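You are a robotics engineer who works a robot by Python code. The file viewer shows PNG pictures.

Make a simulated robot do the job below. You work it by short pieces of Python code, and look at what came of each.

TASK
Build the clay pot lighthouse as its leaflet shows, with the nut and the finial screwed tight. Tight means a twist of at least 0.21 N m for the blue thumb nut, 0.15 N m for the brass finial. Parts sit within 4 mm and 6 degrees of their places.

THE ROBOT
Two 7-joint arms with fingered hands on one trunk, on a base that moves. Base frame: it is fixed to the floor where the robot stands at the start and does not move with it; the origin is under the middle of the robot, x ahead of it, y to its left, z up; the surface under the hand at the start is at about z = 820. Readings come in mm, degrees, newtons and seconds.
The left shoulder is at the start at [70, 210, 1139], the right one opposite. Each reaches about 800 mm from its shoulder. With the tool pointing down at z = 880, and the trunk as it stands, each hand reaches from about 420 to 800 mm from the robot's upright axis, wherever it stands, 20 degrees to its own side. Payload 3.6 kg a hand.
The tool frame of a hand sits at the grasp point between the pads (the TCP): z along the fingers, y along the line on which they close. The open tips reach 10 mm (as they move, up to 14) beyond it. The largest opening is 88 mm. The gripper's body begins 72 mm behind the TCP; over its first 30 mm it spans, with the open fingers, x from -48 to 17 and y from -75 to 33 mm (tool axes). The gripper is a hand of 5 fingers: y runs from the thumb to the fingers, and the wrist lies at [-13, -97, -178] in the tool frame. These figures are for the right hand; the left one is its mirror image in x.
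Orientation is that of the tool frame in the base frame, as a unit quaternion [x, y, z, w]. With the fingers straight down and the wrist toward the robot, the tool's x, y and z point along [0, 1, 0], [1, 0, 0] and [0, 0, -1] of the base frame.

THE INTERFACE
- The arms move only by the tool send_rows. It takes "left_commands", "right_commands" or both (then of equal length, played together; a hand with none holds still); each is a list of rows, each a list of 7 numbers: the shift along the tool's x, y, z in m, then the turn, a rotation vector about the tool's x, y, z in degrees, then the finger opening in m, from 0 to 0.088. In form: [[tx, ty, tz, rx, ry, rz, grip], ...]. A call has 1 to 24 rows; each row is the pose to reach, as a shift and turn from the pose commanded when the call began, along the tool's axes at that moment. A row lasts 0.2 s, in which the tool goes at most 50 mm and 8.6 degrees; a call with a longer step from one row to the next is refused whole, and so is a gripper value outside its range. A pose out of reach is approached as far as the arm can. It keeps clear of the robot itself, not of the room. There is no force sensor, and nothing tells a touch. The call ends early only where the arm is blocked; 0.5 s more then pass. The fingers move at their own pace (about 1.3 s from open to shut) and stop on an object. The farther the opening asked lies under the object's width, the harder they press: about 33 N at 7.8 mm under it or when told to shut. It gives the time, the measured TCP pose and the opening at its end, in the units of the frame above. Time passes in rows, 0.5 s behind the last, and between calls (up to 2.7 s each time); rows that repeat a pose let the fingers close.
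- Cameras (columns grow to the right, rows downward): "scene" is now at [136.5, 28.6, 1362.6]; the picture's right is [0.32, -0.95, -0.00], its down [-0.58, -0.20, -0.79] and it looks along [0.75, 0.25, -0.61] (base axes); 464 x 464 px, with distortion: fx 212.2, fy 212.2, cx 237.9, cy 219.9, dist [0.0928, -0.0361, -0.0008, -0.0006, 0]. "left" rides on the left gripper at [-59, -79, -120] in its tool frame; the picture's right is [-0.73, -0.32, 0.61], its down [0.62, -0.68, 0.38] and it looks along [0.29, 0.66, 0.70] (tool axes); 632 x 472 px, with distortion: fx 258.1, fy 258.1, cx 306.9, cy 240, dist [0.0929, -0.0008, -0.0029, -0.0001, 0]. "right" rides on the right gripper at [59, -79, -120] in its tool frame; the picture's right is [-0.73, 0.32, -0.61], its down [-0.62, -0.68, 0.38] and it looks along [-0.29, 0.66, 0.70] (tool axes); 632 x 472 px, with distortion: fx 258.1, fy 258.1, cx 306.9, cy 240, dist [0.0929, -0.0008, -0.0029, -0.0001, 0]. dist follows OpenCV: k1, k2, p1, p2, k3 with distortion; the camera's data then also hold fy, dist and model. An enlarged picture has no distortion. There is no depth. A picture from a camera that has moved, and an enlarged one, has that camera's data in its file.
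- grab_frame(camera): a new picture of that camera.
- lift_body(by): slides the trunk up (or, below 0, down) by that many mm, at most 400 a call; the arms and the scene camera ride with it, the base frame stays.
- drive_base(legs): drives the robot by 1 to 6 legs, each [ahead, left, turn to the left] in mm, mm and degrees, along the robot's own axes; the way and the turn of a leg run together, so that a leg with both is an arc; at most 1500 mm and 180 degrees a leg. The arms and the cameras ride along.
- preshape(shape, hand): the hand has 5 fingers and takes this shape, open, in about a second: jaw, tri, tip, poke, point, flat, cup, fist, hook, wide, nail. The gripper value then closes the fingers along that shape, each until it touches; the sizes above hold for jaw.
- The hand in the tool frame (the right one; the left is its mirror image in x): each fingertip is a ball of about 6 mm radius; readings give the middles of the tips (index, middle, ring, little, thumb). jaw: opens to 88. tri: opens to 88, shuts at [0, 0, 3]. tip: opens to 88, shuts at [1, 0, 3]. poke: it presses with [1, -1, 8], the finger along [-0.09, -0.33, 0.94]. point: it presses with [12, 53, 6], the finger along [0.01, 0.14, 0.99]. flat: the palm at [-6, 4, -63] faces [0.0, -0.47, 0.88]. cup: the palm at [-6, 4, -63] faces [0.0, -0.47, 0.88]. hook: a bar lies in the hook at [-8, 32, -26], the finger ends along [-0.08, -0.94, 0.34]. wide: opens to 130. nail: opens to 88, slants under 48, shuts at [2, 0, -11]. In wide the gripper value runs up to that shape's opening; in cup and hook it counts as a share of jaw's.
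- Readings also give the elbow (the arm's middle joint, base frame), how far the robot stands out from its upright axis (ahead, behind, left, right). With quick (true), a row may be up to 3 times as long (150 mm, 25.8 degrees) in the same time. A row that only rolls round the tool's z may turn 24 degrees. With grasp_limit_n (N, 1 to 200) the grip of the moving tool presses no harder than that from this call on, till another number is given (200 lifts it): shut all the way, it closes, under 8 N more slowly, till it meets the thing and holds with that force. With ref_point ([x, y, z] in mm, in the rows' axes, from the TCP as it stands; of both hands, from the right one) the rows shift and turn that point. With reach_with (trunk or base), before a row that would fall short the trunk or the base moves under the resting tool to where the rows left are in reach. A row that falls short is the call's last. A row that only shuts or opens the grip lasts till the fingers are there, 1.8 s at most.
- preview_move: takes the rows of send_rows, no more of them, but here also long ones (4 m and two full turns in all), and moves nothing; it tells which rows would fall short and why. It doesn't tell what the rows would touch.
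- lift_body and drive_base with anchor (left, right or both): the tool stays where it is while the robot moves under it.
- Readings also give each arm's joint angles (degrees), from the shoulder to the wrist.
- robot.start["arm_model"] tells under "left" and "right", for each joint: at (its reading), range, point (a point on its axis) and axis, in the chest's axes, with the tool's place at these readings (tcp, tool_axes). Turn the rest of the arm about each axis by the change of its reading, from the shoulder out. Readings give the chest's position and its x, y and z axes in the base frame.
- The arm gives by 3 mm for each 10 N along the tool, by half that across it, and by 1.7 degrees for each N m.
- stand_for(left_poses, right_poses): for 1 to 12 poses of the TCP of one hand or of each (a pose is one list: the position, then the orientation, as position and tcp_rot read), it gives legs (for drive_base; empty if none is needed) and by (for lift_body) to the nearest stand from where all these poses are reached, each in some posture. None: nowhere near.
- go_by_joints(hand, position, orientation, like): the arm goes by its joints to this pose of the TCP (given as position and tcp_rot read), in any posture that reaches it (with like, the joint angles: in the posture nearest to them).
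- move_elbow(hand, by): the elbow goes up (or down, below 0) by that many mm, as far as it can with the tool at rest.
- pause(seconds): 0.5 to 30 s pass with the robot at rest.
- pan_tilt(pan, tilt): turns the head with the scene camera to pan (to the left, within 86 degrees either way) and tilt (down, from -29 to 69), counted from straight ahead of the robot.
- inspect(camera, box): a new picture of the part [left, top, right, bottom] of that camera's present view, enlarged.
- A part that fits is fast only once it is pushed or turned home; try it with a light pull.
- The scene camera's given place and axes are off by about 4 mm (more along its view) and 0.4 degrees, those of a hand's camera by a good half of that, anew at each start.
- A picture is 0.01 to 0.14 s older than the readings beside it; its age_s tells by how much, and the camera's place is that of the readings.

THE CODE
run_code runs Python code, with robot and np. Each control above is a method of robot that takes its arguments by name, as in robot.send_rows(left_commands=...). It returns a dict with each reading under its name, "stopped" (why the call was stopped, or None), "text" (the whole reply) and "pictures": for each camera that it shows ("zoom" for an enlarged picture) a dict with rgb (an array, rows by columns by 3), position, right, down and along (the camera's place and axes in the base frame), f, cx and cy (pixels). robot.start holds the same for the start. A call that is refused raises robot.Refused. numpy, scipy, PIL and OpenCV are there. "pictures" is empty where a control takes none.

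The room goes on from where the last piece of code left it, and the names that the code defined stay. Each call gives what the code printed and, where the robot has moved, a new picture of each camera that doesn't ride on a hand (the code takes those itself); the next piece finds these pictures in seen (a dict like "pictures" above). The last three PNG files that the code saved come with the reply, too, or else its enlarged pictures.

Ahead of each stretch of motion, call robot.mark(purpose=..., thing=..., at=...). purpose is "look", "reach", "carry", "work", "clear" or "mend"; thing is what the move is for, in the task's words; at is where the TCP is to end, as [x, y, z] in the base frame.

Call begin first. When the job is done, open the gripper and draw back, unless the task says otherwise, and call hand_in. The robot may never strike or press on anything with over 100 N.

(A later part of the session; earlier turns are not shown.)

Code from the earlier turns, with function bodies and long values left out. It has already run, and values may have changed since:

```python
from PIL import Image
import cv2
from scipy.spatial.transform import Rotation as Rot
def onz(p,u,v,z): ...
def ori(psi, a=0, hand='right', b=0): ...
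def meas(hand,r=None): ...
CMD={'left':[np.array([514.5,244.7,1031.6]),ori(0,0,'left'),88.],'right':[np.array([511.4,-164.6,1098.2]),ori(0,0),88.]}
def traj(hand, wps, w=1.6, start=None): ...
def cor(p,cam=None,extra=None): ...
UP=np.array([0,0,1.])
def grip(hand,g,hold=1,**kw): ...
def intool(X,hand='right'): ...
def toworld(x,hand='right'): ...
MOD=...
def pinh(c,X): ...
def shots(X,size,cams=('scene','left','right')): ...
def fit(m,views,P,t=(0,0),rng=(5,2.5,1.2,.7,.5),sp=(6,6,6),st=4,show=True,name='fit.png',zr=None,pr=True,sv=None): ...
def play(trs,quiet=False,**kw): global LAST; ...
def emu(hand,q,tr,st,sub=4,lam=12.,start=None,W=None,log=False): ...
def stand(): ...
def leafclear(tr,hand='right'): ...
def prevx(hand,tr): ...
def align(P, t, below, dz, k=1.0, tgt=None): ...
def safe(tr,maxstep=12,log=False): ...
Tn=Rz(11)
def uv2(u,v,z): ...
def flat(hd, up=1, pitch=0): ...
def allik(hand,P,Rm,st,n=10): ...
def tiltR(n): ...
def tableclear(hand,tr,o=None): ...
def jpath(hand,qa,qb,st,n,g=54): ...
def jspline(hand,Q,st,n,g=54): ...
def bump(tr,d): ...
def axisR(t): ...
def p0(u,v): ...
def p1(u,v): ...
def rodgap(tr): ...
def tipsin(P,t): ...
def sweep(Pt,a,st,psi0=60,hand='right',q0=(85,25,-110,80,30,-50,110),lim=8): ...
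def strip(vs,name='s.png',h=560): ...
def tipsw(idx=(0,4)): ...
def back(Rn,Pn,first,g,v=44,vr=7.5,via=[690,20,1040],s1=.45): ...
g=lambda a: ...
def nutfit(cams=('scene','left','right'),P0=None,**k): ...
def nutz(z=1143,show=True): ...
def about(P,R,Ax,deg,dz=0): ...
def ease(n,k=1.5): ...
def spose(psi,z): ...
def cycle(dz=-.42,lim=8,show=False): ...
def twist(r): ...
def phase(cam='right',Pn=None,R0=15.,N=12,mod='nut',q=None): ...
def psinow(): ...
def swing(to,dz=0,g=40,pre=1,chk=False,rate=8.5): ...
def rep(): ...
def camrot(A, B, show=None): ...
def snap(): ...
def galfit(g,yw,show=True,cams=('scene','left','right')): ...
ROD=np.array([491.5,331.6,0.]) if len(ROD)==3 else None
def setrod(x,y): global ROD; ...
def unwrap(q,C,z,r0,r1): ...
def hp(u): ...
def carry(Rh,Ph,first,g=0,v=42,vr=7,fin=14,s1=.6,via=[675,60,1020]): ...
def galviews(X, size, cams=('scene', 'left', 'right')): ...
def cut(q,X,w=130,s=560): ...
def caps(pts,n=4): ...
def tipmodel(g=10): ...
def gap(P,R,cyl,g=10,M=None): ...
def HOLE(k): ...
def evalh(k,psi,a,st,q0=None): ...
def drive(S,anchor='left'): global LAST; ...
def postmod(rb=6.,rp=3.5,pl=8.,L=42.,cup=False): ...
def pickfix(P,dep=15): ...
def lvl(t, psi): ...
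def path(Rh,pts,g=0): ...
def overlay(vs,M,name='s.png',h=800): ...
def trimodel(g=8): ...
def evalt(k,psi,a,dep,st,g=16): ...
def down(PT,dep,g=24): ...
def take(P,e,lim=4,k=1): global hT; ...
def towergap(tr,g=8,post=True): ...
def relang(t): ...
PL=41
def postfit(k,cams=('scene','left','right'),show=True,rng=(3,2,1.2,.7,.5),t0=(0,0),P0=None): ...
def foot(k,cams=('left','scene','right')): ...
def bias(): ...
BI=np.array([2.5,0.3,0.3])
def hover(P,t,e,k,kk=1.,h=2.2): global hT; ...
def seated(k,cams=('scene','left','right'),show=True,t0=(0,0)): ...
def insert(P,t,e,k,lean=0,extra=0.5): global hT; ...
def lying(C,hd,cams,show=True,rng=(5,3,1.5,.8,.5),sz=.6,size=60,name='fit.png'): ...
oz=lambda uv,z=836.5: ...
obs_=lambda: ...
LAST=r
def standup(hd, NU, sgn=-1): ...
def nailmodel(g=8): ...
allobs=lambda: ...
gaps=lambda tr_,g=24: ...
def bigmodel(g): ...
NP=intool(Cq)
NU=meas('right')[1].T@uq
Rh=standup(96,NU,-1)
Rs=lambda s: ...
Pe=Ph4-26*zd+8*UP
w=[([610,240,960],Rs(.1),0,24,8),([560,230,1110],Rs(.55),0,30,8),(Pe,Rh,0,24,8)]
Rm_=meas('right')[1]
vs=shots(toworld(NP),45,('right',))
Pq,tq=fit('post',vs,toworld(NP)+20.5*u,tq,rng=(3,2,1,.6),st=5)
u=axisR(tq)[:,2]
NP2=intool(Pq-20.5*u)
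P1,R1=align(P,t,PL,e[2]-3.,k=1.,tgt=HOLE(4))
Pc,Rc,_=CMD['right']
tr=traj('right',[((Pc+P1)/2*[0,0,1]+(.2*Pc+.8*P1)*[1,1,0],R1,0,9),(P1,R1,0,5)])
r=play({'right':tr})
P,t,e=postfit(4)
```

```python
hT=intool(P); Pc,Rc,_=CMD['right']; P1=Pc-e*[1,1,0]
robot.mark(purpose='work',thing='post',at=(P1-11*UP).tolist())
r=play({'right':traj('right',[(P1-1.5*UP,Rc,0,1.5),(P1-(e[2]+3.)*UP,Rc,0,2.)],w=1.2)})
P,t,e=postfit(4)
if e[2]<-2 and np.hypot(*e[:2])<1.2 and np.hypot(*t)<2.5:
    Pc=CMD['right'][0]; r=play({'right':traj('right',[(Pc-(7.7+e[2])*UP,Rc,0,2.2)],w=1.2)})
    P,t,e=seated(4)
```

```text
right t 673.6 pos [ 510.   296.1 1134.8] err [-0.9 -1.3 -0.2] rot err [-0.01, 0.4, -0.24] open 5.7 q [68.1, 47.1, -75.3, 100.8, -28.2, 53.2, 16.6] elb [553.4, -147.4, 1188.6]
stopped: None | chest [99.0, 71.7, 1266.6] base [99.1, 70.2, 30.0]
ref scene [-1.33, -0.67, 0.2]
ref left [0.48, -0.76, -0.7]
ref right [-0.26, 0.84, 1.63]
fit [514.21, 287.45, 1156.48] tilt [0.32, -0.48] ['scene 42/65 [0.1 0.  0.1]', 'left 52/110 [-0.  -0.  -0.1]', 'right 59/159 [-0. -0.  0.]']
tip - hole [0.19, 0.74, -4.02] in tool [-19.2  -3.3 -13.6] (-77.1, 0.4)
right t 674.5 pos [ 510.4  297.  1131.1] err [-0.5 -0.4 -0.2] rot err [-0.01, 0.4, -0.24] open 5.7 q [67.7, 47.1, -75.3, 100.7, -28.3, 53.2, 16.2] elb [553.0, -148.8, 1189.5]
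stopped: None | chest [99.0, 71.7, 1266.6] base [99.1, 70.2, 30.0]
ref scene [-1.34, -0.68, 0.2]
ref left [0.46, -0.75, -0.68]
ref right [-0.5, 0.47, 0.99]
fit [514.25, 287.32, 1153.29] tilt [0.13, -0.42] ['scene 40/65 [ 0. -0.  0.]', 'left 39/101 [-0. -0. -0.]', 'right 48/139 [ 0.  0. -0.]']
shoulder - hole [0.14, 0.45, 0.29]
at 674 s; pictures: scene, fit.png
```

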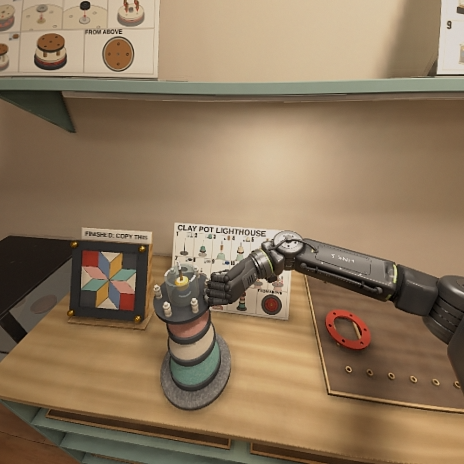

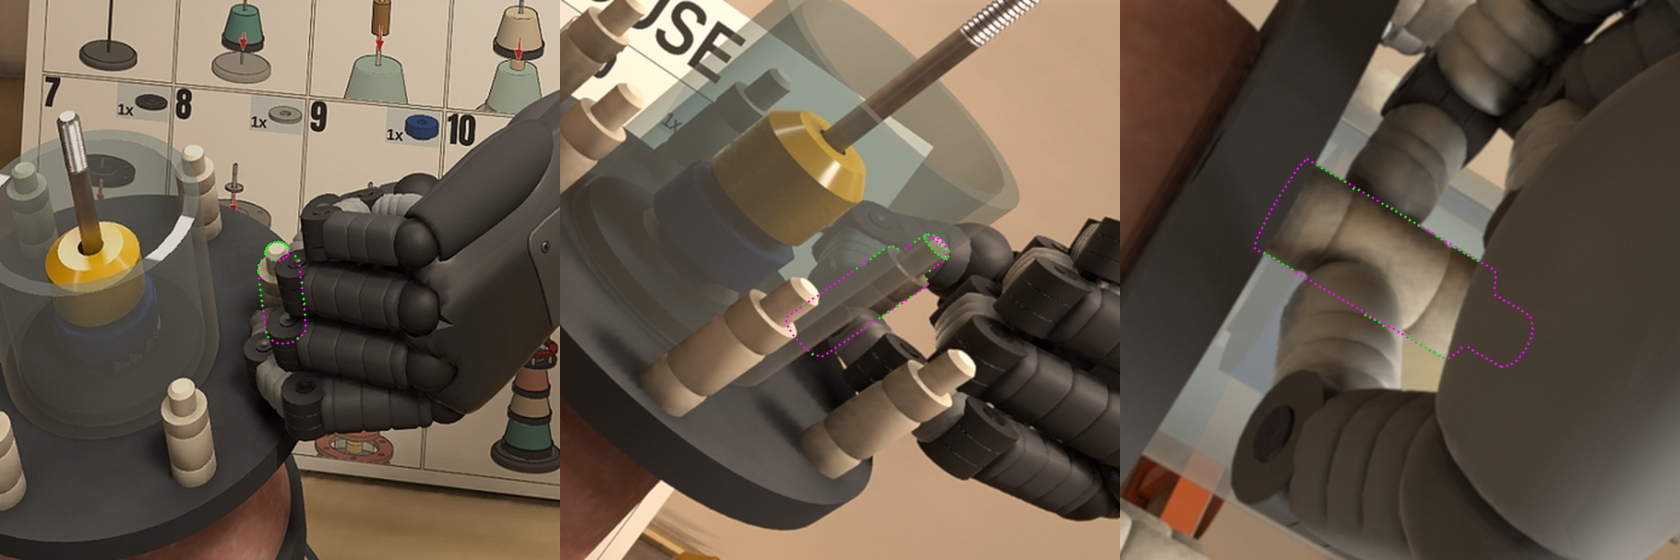

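```python
PLACED=[0,1,2,3,4,5]
print(MOD['gal'])
vs=shots([725.7,-71.7,845],90,('scene','left')); strip(vs,'s.png',800)
```

```text
{'pieces': [[(62, -4), (62, -14)]], 'circ': [(3.75, -4, np.float64(51.2), np.float64(0.0)), (3.75, -4, np.float64(25.60000000000001), np.float64(44.34050067376326)), (3.75, -4, np.float64(-25.59999999999999), np.float64(44.340500673763266)), (3.75, -4, np.float64(-51.2), np.float64(6.270191611634449e-15)), (3.75, -4, np.float64(-25.600000000000023), np.float64(-44.340500673763245)), (3.75, -4, np.float64(25.60000000000001), np.float64(-44.34050067376326))]}
at 674 s; pictures: s.png
```

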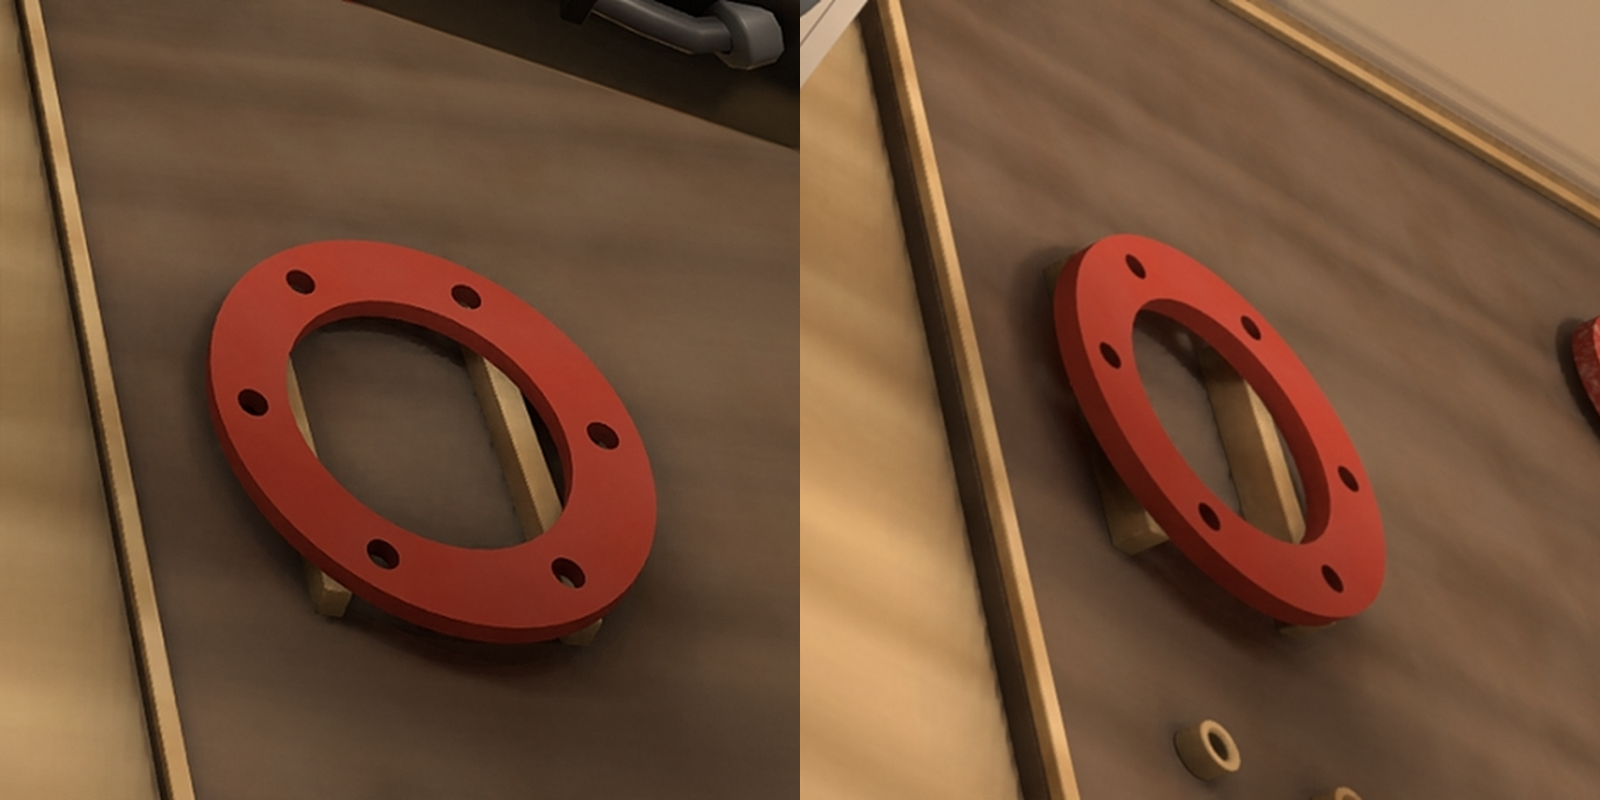

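```python
def ringmod(ro=62.,ri=40.,th=8.,rh=4.5,rc=51.2): return dict(pieces=[[(ro,0),(ro,-th)]],circ=[(ri,0)]+[(rh,0,rc*np.cos(k*np.pi/3),rc*np.sin(k*np.pi/3)) for k in range(6)])
for par in [(62,40,7,4.5),(62,40,8,4.3),(62,40,9,4.0)]:
    Pr,tr_=fit(ringmod(*par),vs,[725.7,-71.7,847.5],(0,0,41),rng=(4,2,1,.6),st=(.5,.5,5),show=par[2]==8)
q=vs[0]; c=cor(q); H=q['rgb'].shape[0]
for uv in [(322,590),(350,592),(596,622),(470,352)]: X=onz(c,uv[0]*H/800,uv[1]*H/800,839.5); d=X-Pr; print(X,np.hypot(*d[:2]).round(1),np.degrees(np.arctan2(d[1],d[0])).round(),Tn.T@d)
```

```text
fit [723.88, -71.69, 849.66] tilt [-0.0, 0.03, 41.45] ['scene 231/386 [-0.5  0.2  0.8]', 'left 192/369 [ 0.6 -0.2 -0.9]']
fit [724.04, -71.72, 849.38] tilt [-0.1, 0.03, 41.83] ['scene 300/387 [-0.4  0.1  0.6]', 'left 222/364 [ 0.3 -0.1 -0.6]']
fit [725.58, -72.73, 848.02] tilt [-0.06, 0.04, 41.91] ['scene 228/380 [-0.4  0.5  0.3]', 'left 229/357 [ 0.5 -0.6 -0.3]']
[665.7 -41.2 839.5] 67.6 152.0 [-52.7  42.3  -8.5]
[667.6 -48.9 839.5] 62.7 158.0 [-52.4  34.5  -8.5]
[ 680.  -115.1  839.5] 62.2 -137.0 [-52.8 -32.9  -8.5]
[760.2 -90.2 839.5] 38.8 -27.0 [ 30.6 -23.8  -8.5]
at 674 s; pictures: fit.png
```

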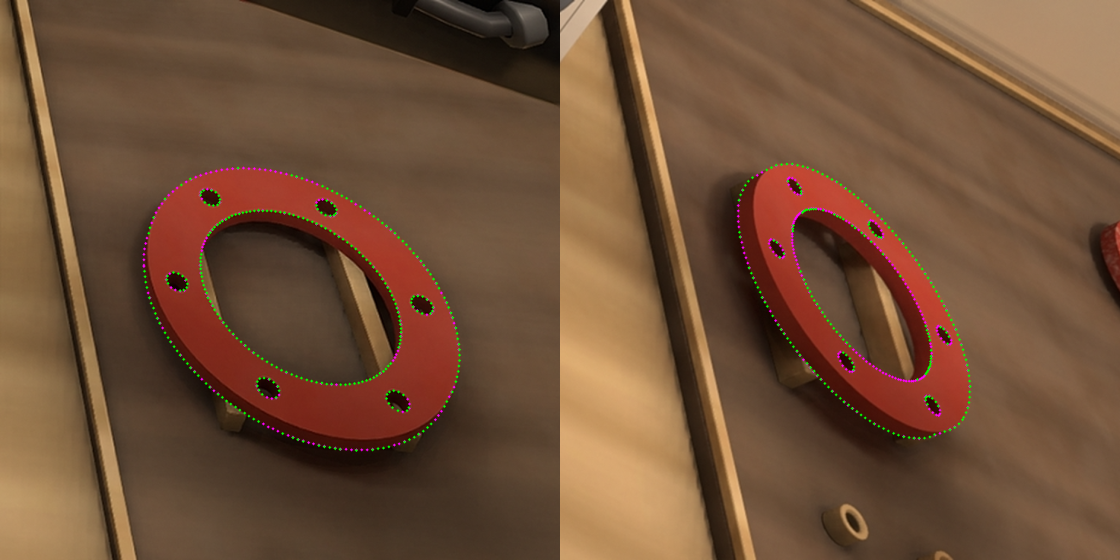

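```python
MOD['ring']=ringmod(62,40,8,4.3); RING=np.array([724.8,-72.1,848.6]); RY=41.8
Ph,Rc,_=CMD['right']; zd=Rc[:,2]*[1,1,0]; zd/=np.linalg.norm(zd)
Rp=ori(12,18); Pn=RING+[0,0,28]+BI
rv=Rot.from_matrix(Rp@Rc.T).as_rotvec(); print(np.degrees(np.linalg.norm(rv))); Rs=lambda s:Rot.from_rotvec(rv*s).as_matrix()@Rc
for s1,s2,v1,v2 in [(.3,.75,[570,200,1120],[670,50,1000]),(.4,.8,[570,215,1130],[670,80,1020]),(.5,.85,[580,210,1130],[680,80,1020]),(.35,.7,[590,230,1130],[680,90,1030])]:
    wps=[(Ph-26*zd+3*UP,Rc,24,11),(Ph-36*zd+[10,0,5],Rs(.05),26,24),(v1,Rs(s1),30,36,8.3),(v2,Rs(s2),50,40,8.3),(Pn+[-5,15,25],Rp,70,40,8.3),(Pn,Rp,80,20)]
    t_=traj('right',wps,start=[Ph,Rc,24]); o=emu('right',LAST['right_joint angles'],t_,stand()); print(s1,s2,len(t_),'step %.1f err %.1f'%(max(x[2] for x in o),max(x[1] for x in o)),o[-1][0].round(),gaps(t_,26)[:12],leafclear(t_))
```

```text
176.5866119387886
0.3 0.75 27 step 17.9 err 0.0 [ -8.  47.   8.  94.  53. -51.  20.] [4, 5, 11, 19, 26, 34, 42, 52, 62, 74, 89, 106] (66, 202)
0.4 0.8 28 step 9.8 err 0.0 [ -0.  74. -25.  94.  59. -27.  45.] [4, 5, 11, 18, 24, 28, 32, 34, 37, 41, 47, 57] (53, 202)
0.5 0.85 29 step 7.2 err 0.0 [ 11.  78. -42.  94.  57. -22.  52.] [4, 5, 11, 18, 24, 28, 30, 31, 33, 37, 42, 48] (45, 202)
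0.35 0.7 27 step 8.9 err 0.0 [ -1.  73. -24.  94.  59. -28.  44.] [4, 5, 11, 18, 24, 28, 28, 32, 38, 47, 61, 79] (42, 202)
at 674 s; pictures: none, as the robot has not moved
```

```python
s1,s2,v1,v2=(.5,.85,[580,210,1130],[680,80,1020])
wps=[(Ph-26*zd+3*UP,Rc,24,11),(Ph-36*zd+[10,0,5],Rs(.05),26,24),(v1,Rs(s1),30,36,8.3),(v2,Rs(s2),50,40,8.3),(Pn+[-5,15,25],Rp,70,40,8.3),(Pn,Rp,80,20)]
trA=traj('right',wps,start=[Ph,Rc,24]); oA=emu('right',LAST['right_joint angles'],trA,stand(),log=4)
for psi in (26,86):
    Rh=ori(psi,18); P0=Pn; rv2=Rot.from_matrix(Rh@Rp.T).as_rotvec(); R2=lambda s:Rot.from_rotvec(rv2*s).as_matrix()@Rp
    Pt=np.r_[ROD,1222]; w=[(Pn+[0,0,30],Rp,0,20),([700,90,1080],R2(.45),0,34),([590,260,1222],R2(.95),0,34),(Pt,Rh,0,22),(Pt-80*UP,Rh,0,14)]
    t_=traj('right',w,start=[Pn,Rp,0]); print(psi); o=emu('right',oA[-1][0],t_,stand(),start=[Pn,Rp,0],log=4); print(max(x[2] for x in o),max(x[1] for x in o))
```

```text
[ 68.  48. -75. 101. -28.  53.  16.] err 0 step 1 [ 551. -152. 1188.]
   [ 63.  56. -73. 107. -21.  48.  19.] err 0 step 4 [ 535. -198. 1188.]
   [ 54.  65. -69. 118.  -6.  25.  26.] err 0 step 6 [ 509. -245. 1185.]
   [ 38.  69. -53. 129.  11.  -2.  31.] err 0 step 7 [ 484. -271. 1174.]
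   [ 19.  71. -35. 132.  13. -22.  49.] err 0 step 5 [ 457. -295. 1167.]
   [ 16.  75. -33. 125.  27. -34.  62.] err 0 step 5 [ 452. -308. 1185.]
   [ 11.  81. -36. 110.  42. -28.  65.] err 0 step 5 [ 443. -321. 1207.]
   [ 11.  78. -42.  94.  57. -22.  52.] err 0 step 1 [ 443. -316. 1190.]
   [ 11.  78. -42.  94.  57. -22.  52.] err 0 step 1 [ 443. -316. 1190.]
Traceback (most recent call last):
  File "code266", line 6, in <module>
    Pt=np.r_[ROD,1222]; w=[(Pn+[0,0,30],Rp,0,20),([700,90,1080],R2(.45),0,34),([590,260,1222],R2(.95),0,34),(Pt,Rh,0,22),(Pt-80*UP,Rh,0,14)]
                                                                                                                          ~~^~~~~~
ValueError: operands could not be broadcast together with shapes (4,) (3,)
at 674 s; pictures: none, as the robot has not moved
```

```python
for psi in (26,86):
    Rh=ori(psi,18); rv2=Rot.from_matrix(Rh@Rp.T).as_rotvec(); R2=lambda s:Rot.from_rotvec(rv2*s).as_matrix()@Rp
    Pt=np.r_[ROD[:2],1222]; w=[(Pn+[0,0,30],Rp,0,20),([700,90,1080],R2(.45),0,34),([590,260,1222],R2(.95),0,34),(Pt,Rh,0,22),(Pt-80*UP,Rh,0,14)]
    t_=traj('right',w,start=[Pn,Rp,0]); print(psi); o=emu('right',oA[-1][0],t_,stand(),start=[Pn,Rp,0],log=4); print(max(x[2] for x in o),max(x[1] for x in o))
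```

```text
26
   [ 11.  79. -42.  95.  58. -23.  52.] err 0 step 1 [ 443. -318. 1195.]
   [ 19.  81. -37. 109.  58. -39.  57.] err 0 step 6 [ 451. -317. 1212.]
   [ 38.  67. -34. 115.  58. -67.  57.] err 0 step 7 [ 489. -268. 1178.]
   [ 68.  57. -54. 119.  61. -80.  70.] err 0 step 11 [ 541. -200. 1214.]
   [ 98.  43. -76. 115.  70. -81.  84.] err 0 step 4 [ 565. -122. 1307.]
   [106.  31. -84. 116.  71. -81.  98.] err 0 step 3 [ 559.  -62. 1348.]
   [105.  27. -89. 118.  66. -80. 105.] err 0 step 2 [ 559.  -36. 1341.]
   [100.  27. -93. 120.  60. -78. 108.] err 0 step 1 [ 563.  -34. 1318.]
   [100.  27. -93. 120.  60. -78. 108.] err 0 step 1 [ 563.  -34. 1318.]
11.125173378837019 1.9658817008686405e-06
86
   [ 11.  79. -42.  95.  58. -23.  52.] err 0 step 1 [ 443. -318. 1195.]
   [ 22.  81. -38. 104.  73. -36.  35.] err 0 step 6 [ 453. -315. 1212.]
   [ 42.  67. -36. 104.  82. -62.  19.] err 0 step 6 [ 494. -263. 1182.]
   [ 60.  51. -39. 102.  86. -79.  14.] err 0 step 4 [ 541. -179. 1182.]
   [ 82.  38. -56.  93.  99. -81.   9.] err 0 step 4 [ 569.  -96. 1247.]
   [ 84.  29. -59.  97.  95. -78.  18.] err 0 step 2 [ 569.  -50. 1252.]
   [ 81.  27. -62. 100.  91. -74.  21.] err 0 step 2 [ 566.  -39. 1234.]
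   [ 76.  29. -64. 102.  88. -70.  19.] err 0 step 0 [ 564.  -47. 1211.]
   [ 76.  29. -64. 102.  88. -70.  19.] err 0 step 0 [ 564.  -47. 1211.]
6.933640823712359 1.5589421162846507e-05
at 674 s; pictures: none, as the robot has not moved
```

```python
safe(trA,12)
robot.mark(purpose='clear',thing='post',at=(Ph-26*zd).tolist())
grip('right',24)
play({'right':trA[:5]},quiet=True)
s4=seated(4,('scene','left'),show=False)
robot.mark(purpose='reach',thing='red ring',at=(RING-14*UP).tolist())
r=play({'right':trA[5:]})
r=robot.preshape(shape='wide',hand='right'); LAST=r; CMD['right'][2]=130; print(r['right_opening'],r['right_fingertips']); print(r['text'][:600])
vs=shots(toworld([0,0,-20]),110,('scene','left'))+[robot.grab_frame(camera='right')['pictures']['right']]; strip(vs,'s.png',620)
```

```text
emu step 7.2 err 0.0 end [ 11.  78. -42.  94.  57. -22.  52.]
29 rows; every row is in reach
opening 24.4 tips [[1.9, 17.7, -9.4], [-6.6, -2.7, -39.9], [-21.3, -5.1, -48.8], [-30.6, -6.6, -53.9], [2.1, -19.2, -10.6]] pos err [-0.6 -0.3 -0.2]
ref scene [-1.2, -0.23, -0.0]
ref left [0.66, -0.41, -0.94]
fit [514.47, 287.29, 1153.21] tilt [-0.2, -0.22] ['scene 54/65 [-0.  0. -0.]', 'left 59/101 [ 0. -0.  0.]']
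shoulder - hole [0.23, 0.23, 0.21]
right t 682.9 pos [725.4 -74.7 875.4] err [-1.9 -2.9 -1.5] rot err [-0.11, 0.31, -0.03] open 77.4 q [9.8, 77.5, -40.3, 94.3, 57.3, -22.6, 50.9] elb [441.5, -317.8, 1186.2]
stopped: None | chest [99.1, 70.2, 1267.8] base [99.1, 70.2, 30.0]
127.8 [[4.8, 70.2, -11.5], [-10.3, 68.1, -10.5], [-24.4, 67.1, -11.5], [-39.2, 56.3, -23.1], [-0.7, -70.1, -12.0]]
time_s: 683.8
left_position: [174.3, 492.9, 1154.0]
left_tcp_rot: [0.323, 0.774, -0.328, 0.435]
left_opening: 87.6
left_shape: jaw
left_fingertips: [[-4.7, 49.0, 2.7], [9.4, 49.8, 2.8], [23.2, 49.7, 0.5], [36.4, 48.9, -15.9], [0.5, -49.6, 0.7]]
left_joint angles: [108.2, 133.6, -103.5, 131.8, 132.0, -59.9, 25.1]
left_elbow: [-223.1, 408.2, 1204.2]
right_position: [725.3, -74.4, 876.0]
right_tcp_rot: [0.622, 0.767, 0.096, -0.123]
right_opening: 127.8
right_shape: wide
right_fingertips: [[4.8, 70.2, -11.5], [-10.3, 68.1, -10.5], [-24.4, 67.1, -11.5], [-39.2, 56.3, -23.1], [-0.7, -70.1, -12.0]]
r
at 684 s; pictures: scene, s.png
```

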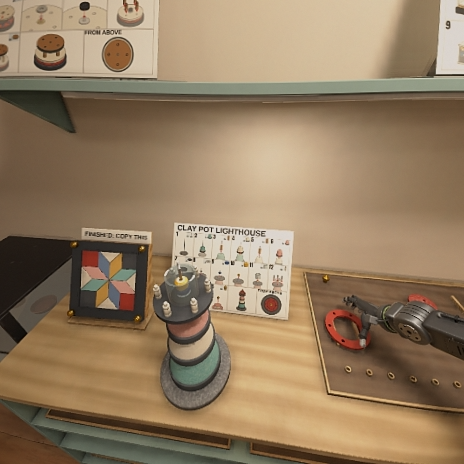

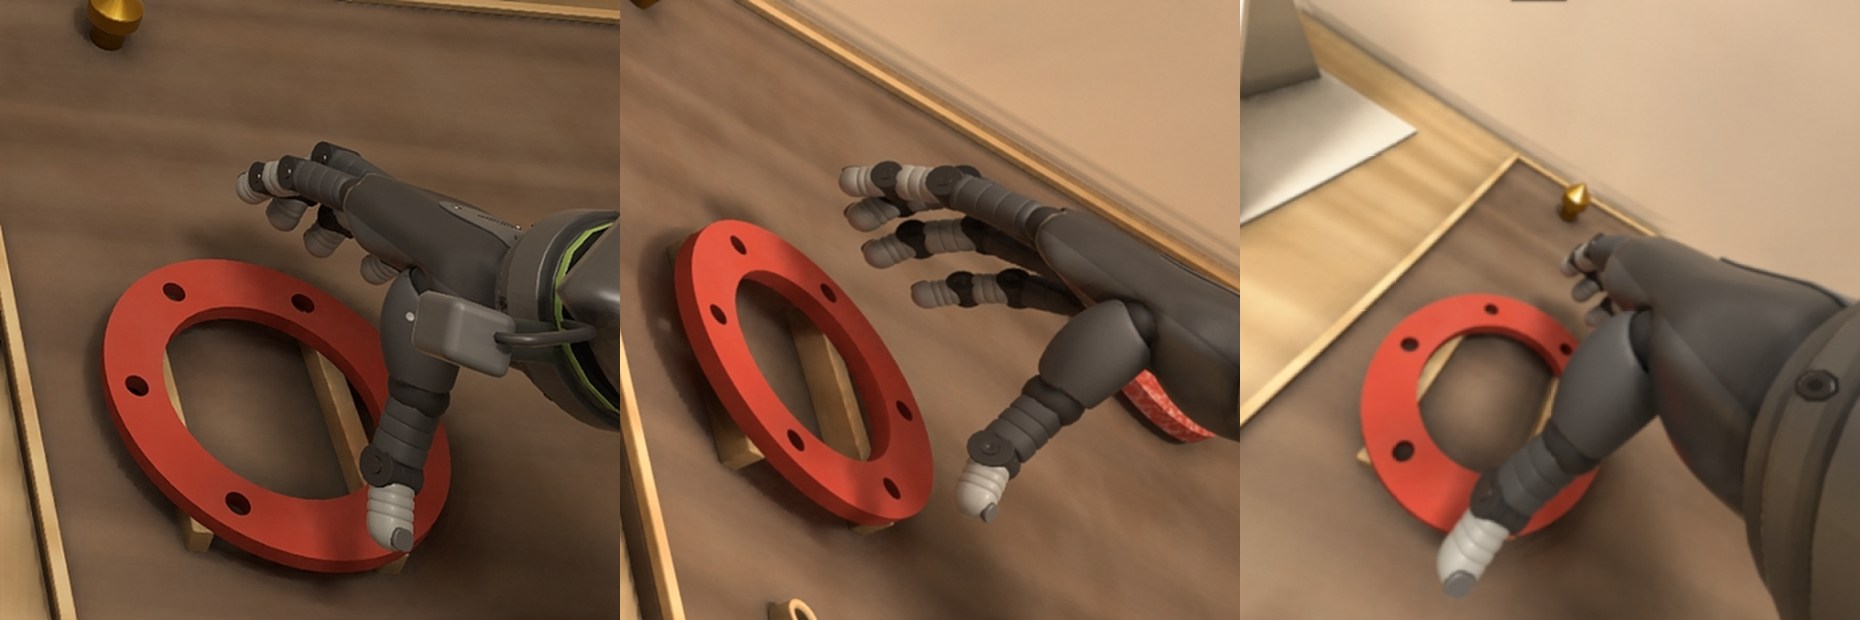

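```python
def gridview(cam,X,size,x0=0,ys=range(-80,81,10),zs=range(-80,1,10),h=800):
    q=shots(toworld(X),size,(cam,))[0]; c=cor(q); im=(255*(q['rgb']/255.)**.7).astype(np.uint8); s=h/im.shape[0]; im=cv2.resize(im,None,fx=s,fy=s,interpolation=cv2.INTER_AREA)
    f=lambda y,z:tuple((pinh(c,toworld([x0,y,z])[None])[0]*s).round().astype(int).tolist())
    for y in ys: cv2.line(im,f(y,zs[0]),f(y,zs[-1]),(0,255,0),1); cv2.putText(im,str(y),f(y,zs[-1]+3),0,.45,(255,255,255),1)
    for z in zs: cv2.line(im,f(ys[0],z),f(ys[-1],z),(0,255,255),1); cv2.putText(im,str(z),f(ys[0]-4,z),0,.45,(255,255,0),1)
    return im
Image.fromarray(gridview('left',[0,0,-35],100,2,h=1000)).save('o.png')
print(meas('right')[1].T@(cor(shots(toworld([0,0,0]),100,('left',))[0])['position']-meas('right')[0]))
```

```text
[ 811.6 -506.3 -149.9]
at 684 s; pictures: o.png
```

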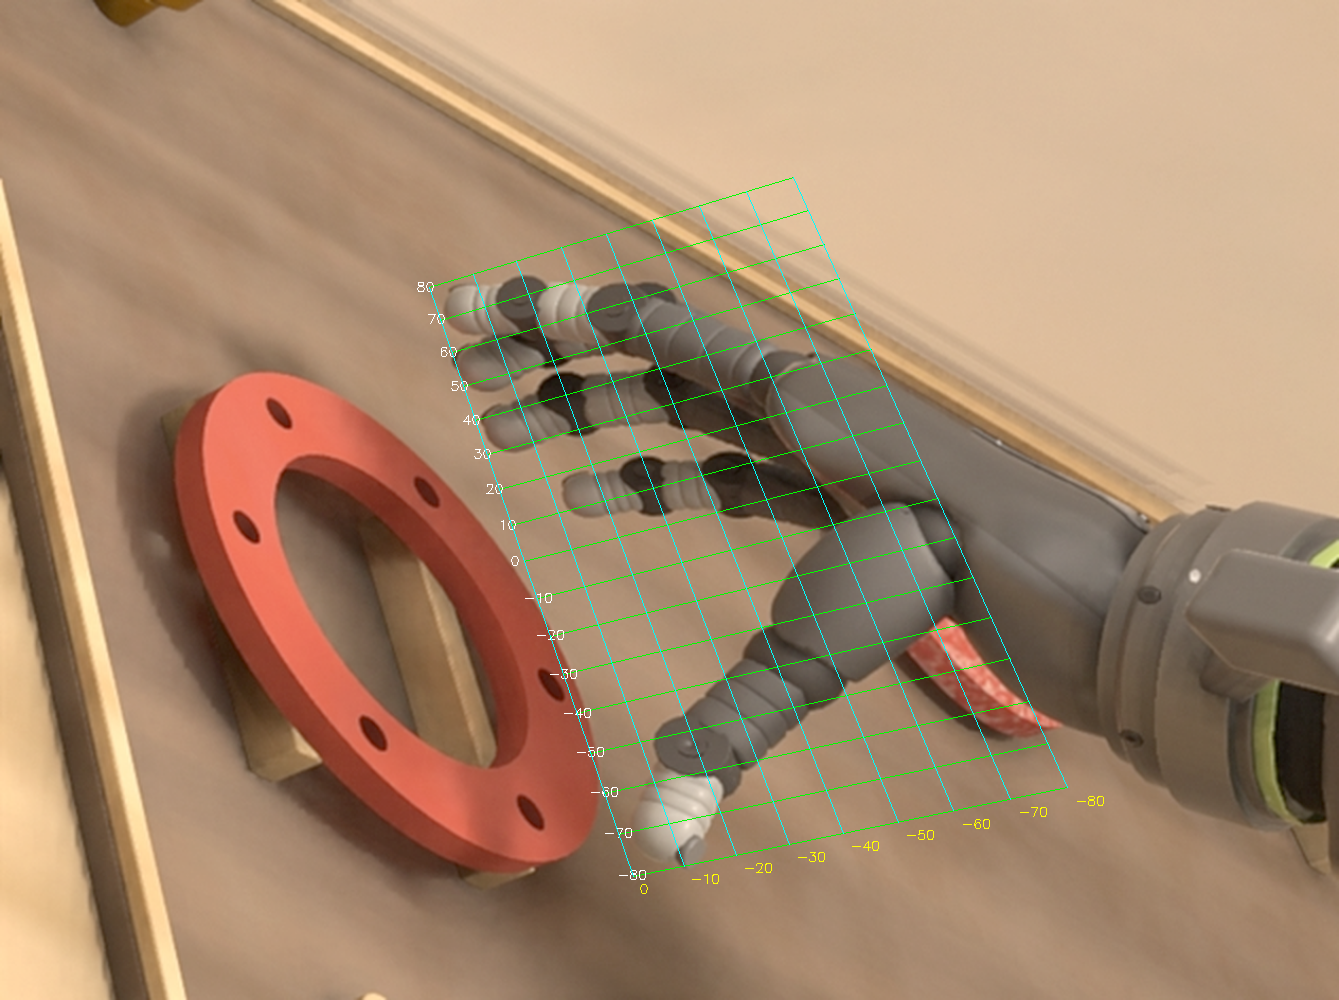

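```python
vs=shots(RING,150,('scene','left','right')); RING,tr_=fit('ring',vs,RING,(0,0,RY),rng=(4,2,1,.6),st=(.5,.5,5),show=False); RY=tr_[2]
psi=RY-30; Rp=ori(psi,0,b=3); er=np.array([np.cos(np.radians(psi)),np.sin(np.radians(psi)),0])
GP=RING+50.8*er-4*UP; Pc,Rc,_=CMD['right']; off=Pc-meas('right')[0]
Pp=GP-Rp@np.array([0,0,2.8])+off
robot.mark(purpose='reach',thing='red ring',at=Pp.tolist())
r=robot.preshape(shape='tri',hand='right'); LAST=r; CMD['right'][2]=min(88,r['right_opening'])
tr=traj('right',[(Pp+[0,0,28],Rp,34,16,5),(Pp+[0,0,13],Rp,34,7)]); tr=[(a,b,34) for a,b,_ in tr]; safe(tr,12)
r=play({'right':tr}); print(r['right_fingertips'],tipsw())
vs=shots(RING,150,('scene','left','right')); RG,tr_=fit('ring',vs,RING,(0,0,RY),rng=(4,2,1,.6),st=(.5,.5,5))
print(intool(RG+50.8*er-4*UP))
```

```text
fit [724.84, -71.31, 849.95] tilt [0.03, 0.19, 41.81] ['scene 247/387 [-1.2 -0.2  0.2]', 'left 216/364 [-0.2  1.5 -3.2]', 'right 217/633 [ 0.4 -0.3  0.6]']
emu step 6.8 err 0.0 end [ 26.  63. -43.  85.  43. -47.  44.]
8 rows; every row is in reach
right t 686.7 pos [773.  -61.4 862.2] err [-3.7 -3.1 -0.5] rot err [-0.14, 0.33, -0.27] open 33.4 q [25.4, 62.7, -42.4, 84.6, 42.8, -47.7, 43.5] elb [472.8, -260.9, 1133.0]
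stopped: None | chest [99.3, 70.6, 1267.8] base [99.1, 70.2, 30.0]
[[7.8, 23.3, 4.0], [-6.4, 22.5, 2.4], [-21.4, -5.9, -45.6], [-31.3, -6.7, -51.9], [-0.3, -24.6, 3.1]] [array([794. , -49.2, 856.8]), array([748.8, -66.6, 860.5])]
fit [724.03, -69.33, 848.94] tilt [-0.04, 0.11, 41.87] ['scene 284/387 [-0.2 -2.2  1. ]', 'left 223/364 [ 0.1  0.3 -1.7]', 'right 206/450 [0.  0.5 0.1]']
[ 2.3  2.2 17.2]
at 687 s; pictures: scene, fit.png
```

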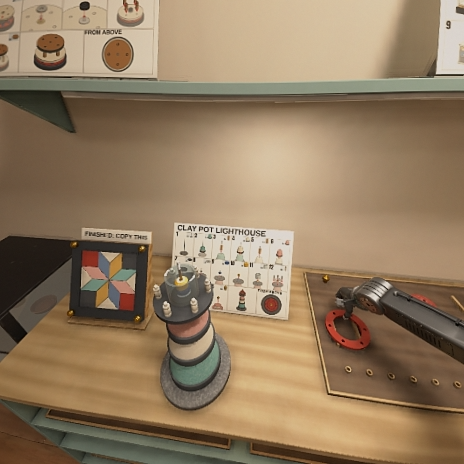

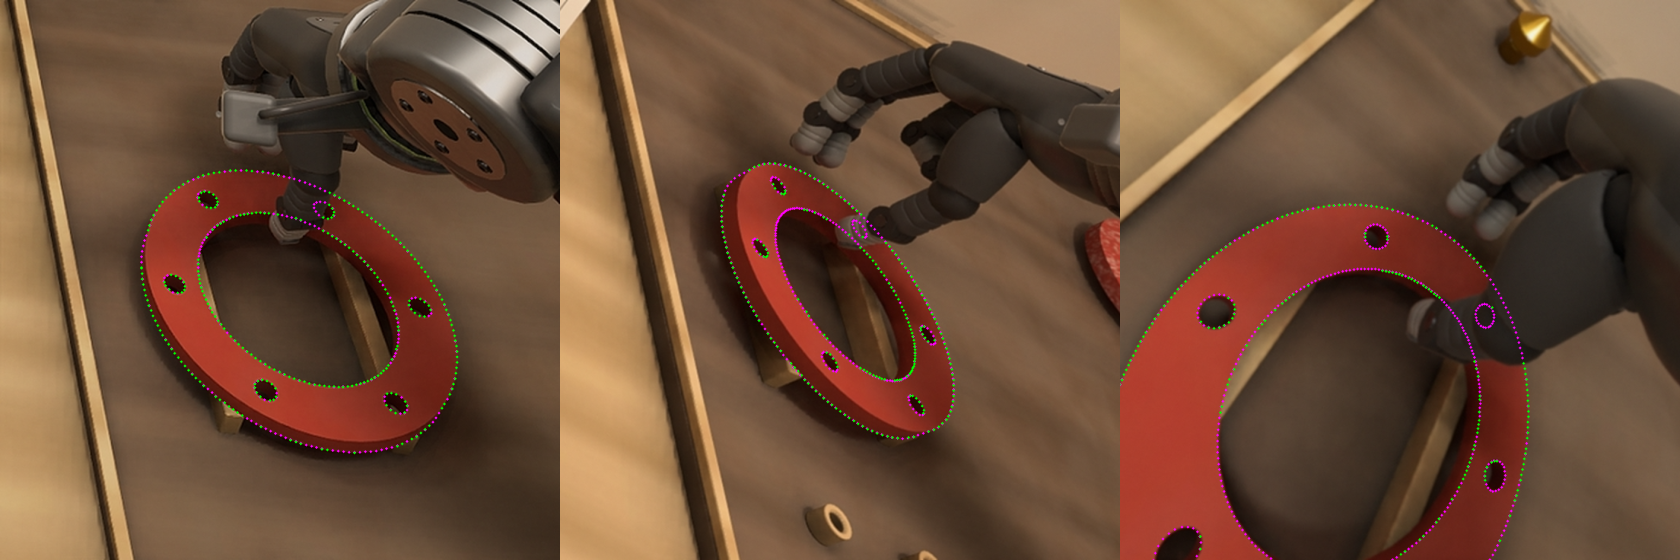

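```python
for par in [(62,40,8,4.3,51.2),(62,40.5,8,4.3,51.2),(62,41,8,4.2,51.2),(61.7,40.5,8,4.2,51.2),(61.5,40.7,8,4.2,51.2),(62,41.5,8,4.2,51.2)]:
    print(par,end=' '); fit(ringmod(*par),vs,RG,(0,0,RY),rng=(2,1,.6),st=(.5,.5,5),show=False)
Image.fromarray(gridview('left',[0,-5,-25],65,0,ys=range(-60,51,10),zs=range(-70,11,10),h=900)).save('o.png')
print(meas('right')[1].T@(cor(shots(toworld([0,0,0]),100,('left',))[0])['position']-meas('right')[0]))
```

```text
(62, 40, 8, 4.3, 51.2) fit [724.04, -69.33, 848.9] tilt [-0.05, 0.08, 41.9] ['scene 292/387 [-0.2 -2.2  1.1]', 'left 201/364 [ 0.2  0.1 -1.8]', 'right 200/450 [0.  0.5 0.1]']
(62, 40.5, 8, 4.3, 51.2) fit [724.01, -69.36, 849.13] tilt [0.3, 0.14, 42.05] ['scene 142/387 [ 0.1 -2.1  0.2]', 'left 126/366 [-0.1  0.2 -1.6]', 'right 176/447 [-0.   0.5  0.3]']
(62, 41, 8, 4.2, 51.2) fit [724.04, -69.18, 849.01] tilt [0.19, 0.2, 42.08] ['scene 77/383 [ 0.4 -1.7 -0.2]', 'left 110/367 [-0.5  0.5 -1.3]', 'right 172/440 [-0.   0.3  0.3]']
(61.7, 40.5, 8, 4.2, 51.2) fit [723.73, -69.09, 849.68] tilt [0.29, 0.01, 42.21] ['scene 112/382 [-0.1 -1.9  0.3]', 'left 135/366 [-0.4  0.3 -1.8]', 'right 130/441 [0.1 0.4 0.3]']
(61.5, 40.7, 8, 4.2, 51.2) fit [723.57, -68.89, 850.06] tilt [0.3, -0.0, 42.14] ['scene 97/381 [-0.1 -1.8  0.1]', 'left 122/366 [-0.5  0.2 -1.9]', 'right 144/439 [0.1 0.4 0.4]']
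(62, 41.5, 8, 4.2, 51.2) fit [724.07, -69.09, 848.93] tilt [0.08, 0.13, 42.11] ['scene 55/385 [ 0.3 -1.2 -0.1]', 'left 120/369 [-0.3  0.3 -1.4]', 'right 174/439 [-0.   0.2  0.3]']
[ 718.6 -581.6 -376.9]
at 687 s; pictures: o.png
```

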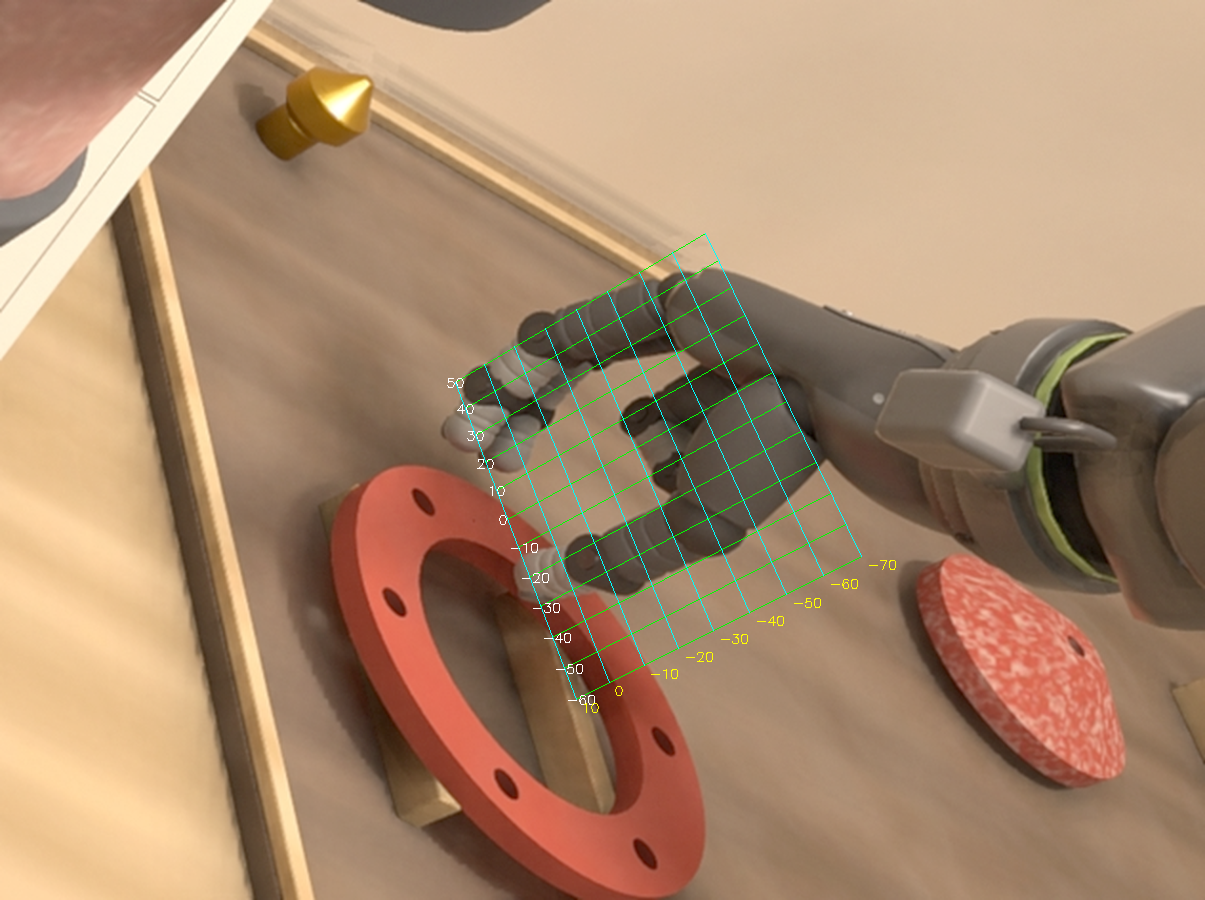

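```python
Pc,Rc,_=CMD['right']; d=Rc@(intool(RG+50.8*er-4*UP)-[.3,0,3.]); P2=Pc+d
r=play({'right':traj('right',[(Pc+d*[1,1,.45],Rc,34,5),(P2,Rc,34,4)])}); print(r['right_fingertips'],tipsw())
vs=shots(RG,150,('scene','left','right')); RG2,tr_=fit('ring',vs,RG,(0,0,RY),rng=(3,2,1,.6),st=(.5,.5,5)); e=intool(RG2+50.8*er-4*UP)-[.3,0,3.]; print(e)
```

```text
right t 688.3 pos [775.2 -58.1 847.5] err [-2.6 -2.1 -0.9] rot err [-0.07, 0.42, -0.27] open 33.4 q [25.2, 60.8, -42.8, 82.2, 41.5, -46.3, 43.2] elb [469.3, -257.4, 1125.7]
stopped: None | chest [99.3, 70.6, 1267.8] base [99.1, 70.2, 30.0]
[[7.8, 23.3, 4.0], [-6.4, 22.5, 2.4], [-21.4, -5.9, -45.6], [-31.3, -6.7, -51.9], [-0.3, -24.6, 3.1]] [array([796.2, -45.9, 842.1]), array([751. , -63.3, 845.9])]
fit [724.33, -70.63, 849.55] tilt [-0.04, 0.08, 41.85] ['scene 302/390 [-0.4 -0.9  0.5]', 'left 233/364 [ 0.6  0.6 -3. ]', 'right 189/413 [-0.   0.1  0.5]']
[-2.2 -1.4 -1. ]
at 688 s; pictures: scene, fit.png
```

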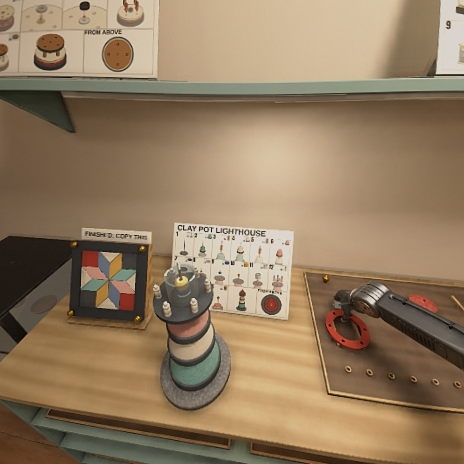

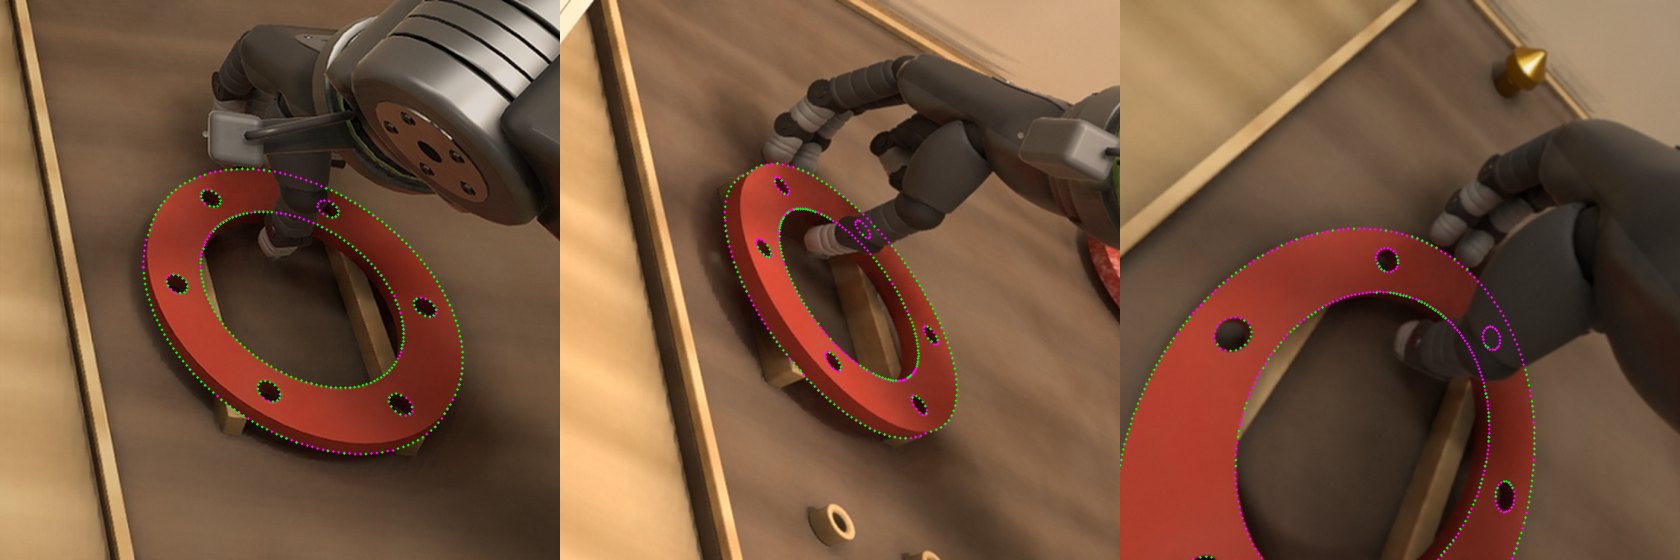

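```python
Pc,Rc,_=CMD['right']; P3=Pc+Rc@np.array([-1.4,-1,0])+1.1*UP
r=play({'right':[(P3,Rc,34),(P3,Rc,30),(P3,Rc,0)]},grasp_limit_n=10); print(r['right_fingertips'],tipsw())
robot.mark(purpose='carry',thing='red ring',at=(np.r_[ROD[:2],1170]+[4,58,0]).tolist())
r=play({'right':[(P3+UP*z,Rc,0) for z in (2,6,12,18,22)]}); print(r['right_fingertips'],tipsw())
vs=shots(RG2+20*UP,150,('scene','left','right')); RG3,tr_=fit('ring',vs,RG2+20*UP,(0,0,RY),rng=(8,5,3,2,1,.6),st=(6,6,5)); print(intool(RG3))
```

```text
right t 690.5 pos [773.7 -61.5 848.5] err [-3.4 -3.9 -1. ] rot err [-0.07, 0.42, -0.27] open 13.1 q [24.9, 61.2, -42.7, 82.6, 41.7, -46.3, 43.4] elb [470.0, -256.4, 1125.6]
stopped: None | chest [99.3, 70.6, 1267.8] base [99.1, 70.2, 30.0]
[[7.5, 10.6, 3.8], [-7.8, 11.2, 3.6], [-20.6, -5.9, -50.8], [-29.3, -5.7, -55.8], [0.6, -13.0, 1.7]] [array([782.3, -52.1, 844.1]), array([760.8, -63.5, 847.6])]
right t 692.0 pos [773.7 -60.5 870.5] err [-3.4 -2.9 -1. ] rot err [-0.3, 0.31, -0.36] open 13.1 q [25.4, 63.5, -41.7, 86.0, 43.1, -48.8, 43.7] elb [470.8, -262.6, 1136.9]
stopped: None | chest [99.3, 70.6, 1267.8] base [99.1, 70.2, 30.0]
[[7.5, 10.6, 3.8], [-7.8, 11.2, 3.6], [-21.4, -4.1, -54.9], [-31.2, -4.1, -58.9], [0.6, -13.0, 1.7]] [array([782.4, -51.1, 866.1]), array([760.8, -62.5, 869.6])]
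fit [719.88, -71.12, 871.62] tilt [0.26, -0.25, 40.29] ['scene 296/396 [-0.9 -0.1  0.1]', 'left 220/373 [ 0.4  1.5 -3.3]', 'right 202/416 [ 0.1 -0.3  0.6]']
[  0.3 -54.8   2.1]
at 692 s; pictures: scene, fit.png
```

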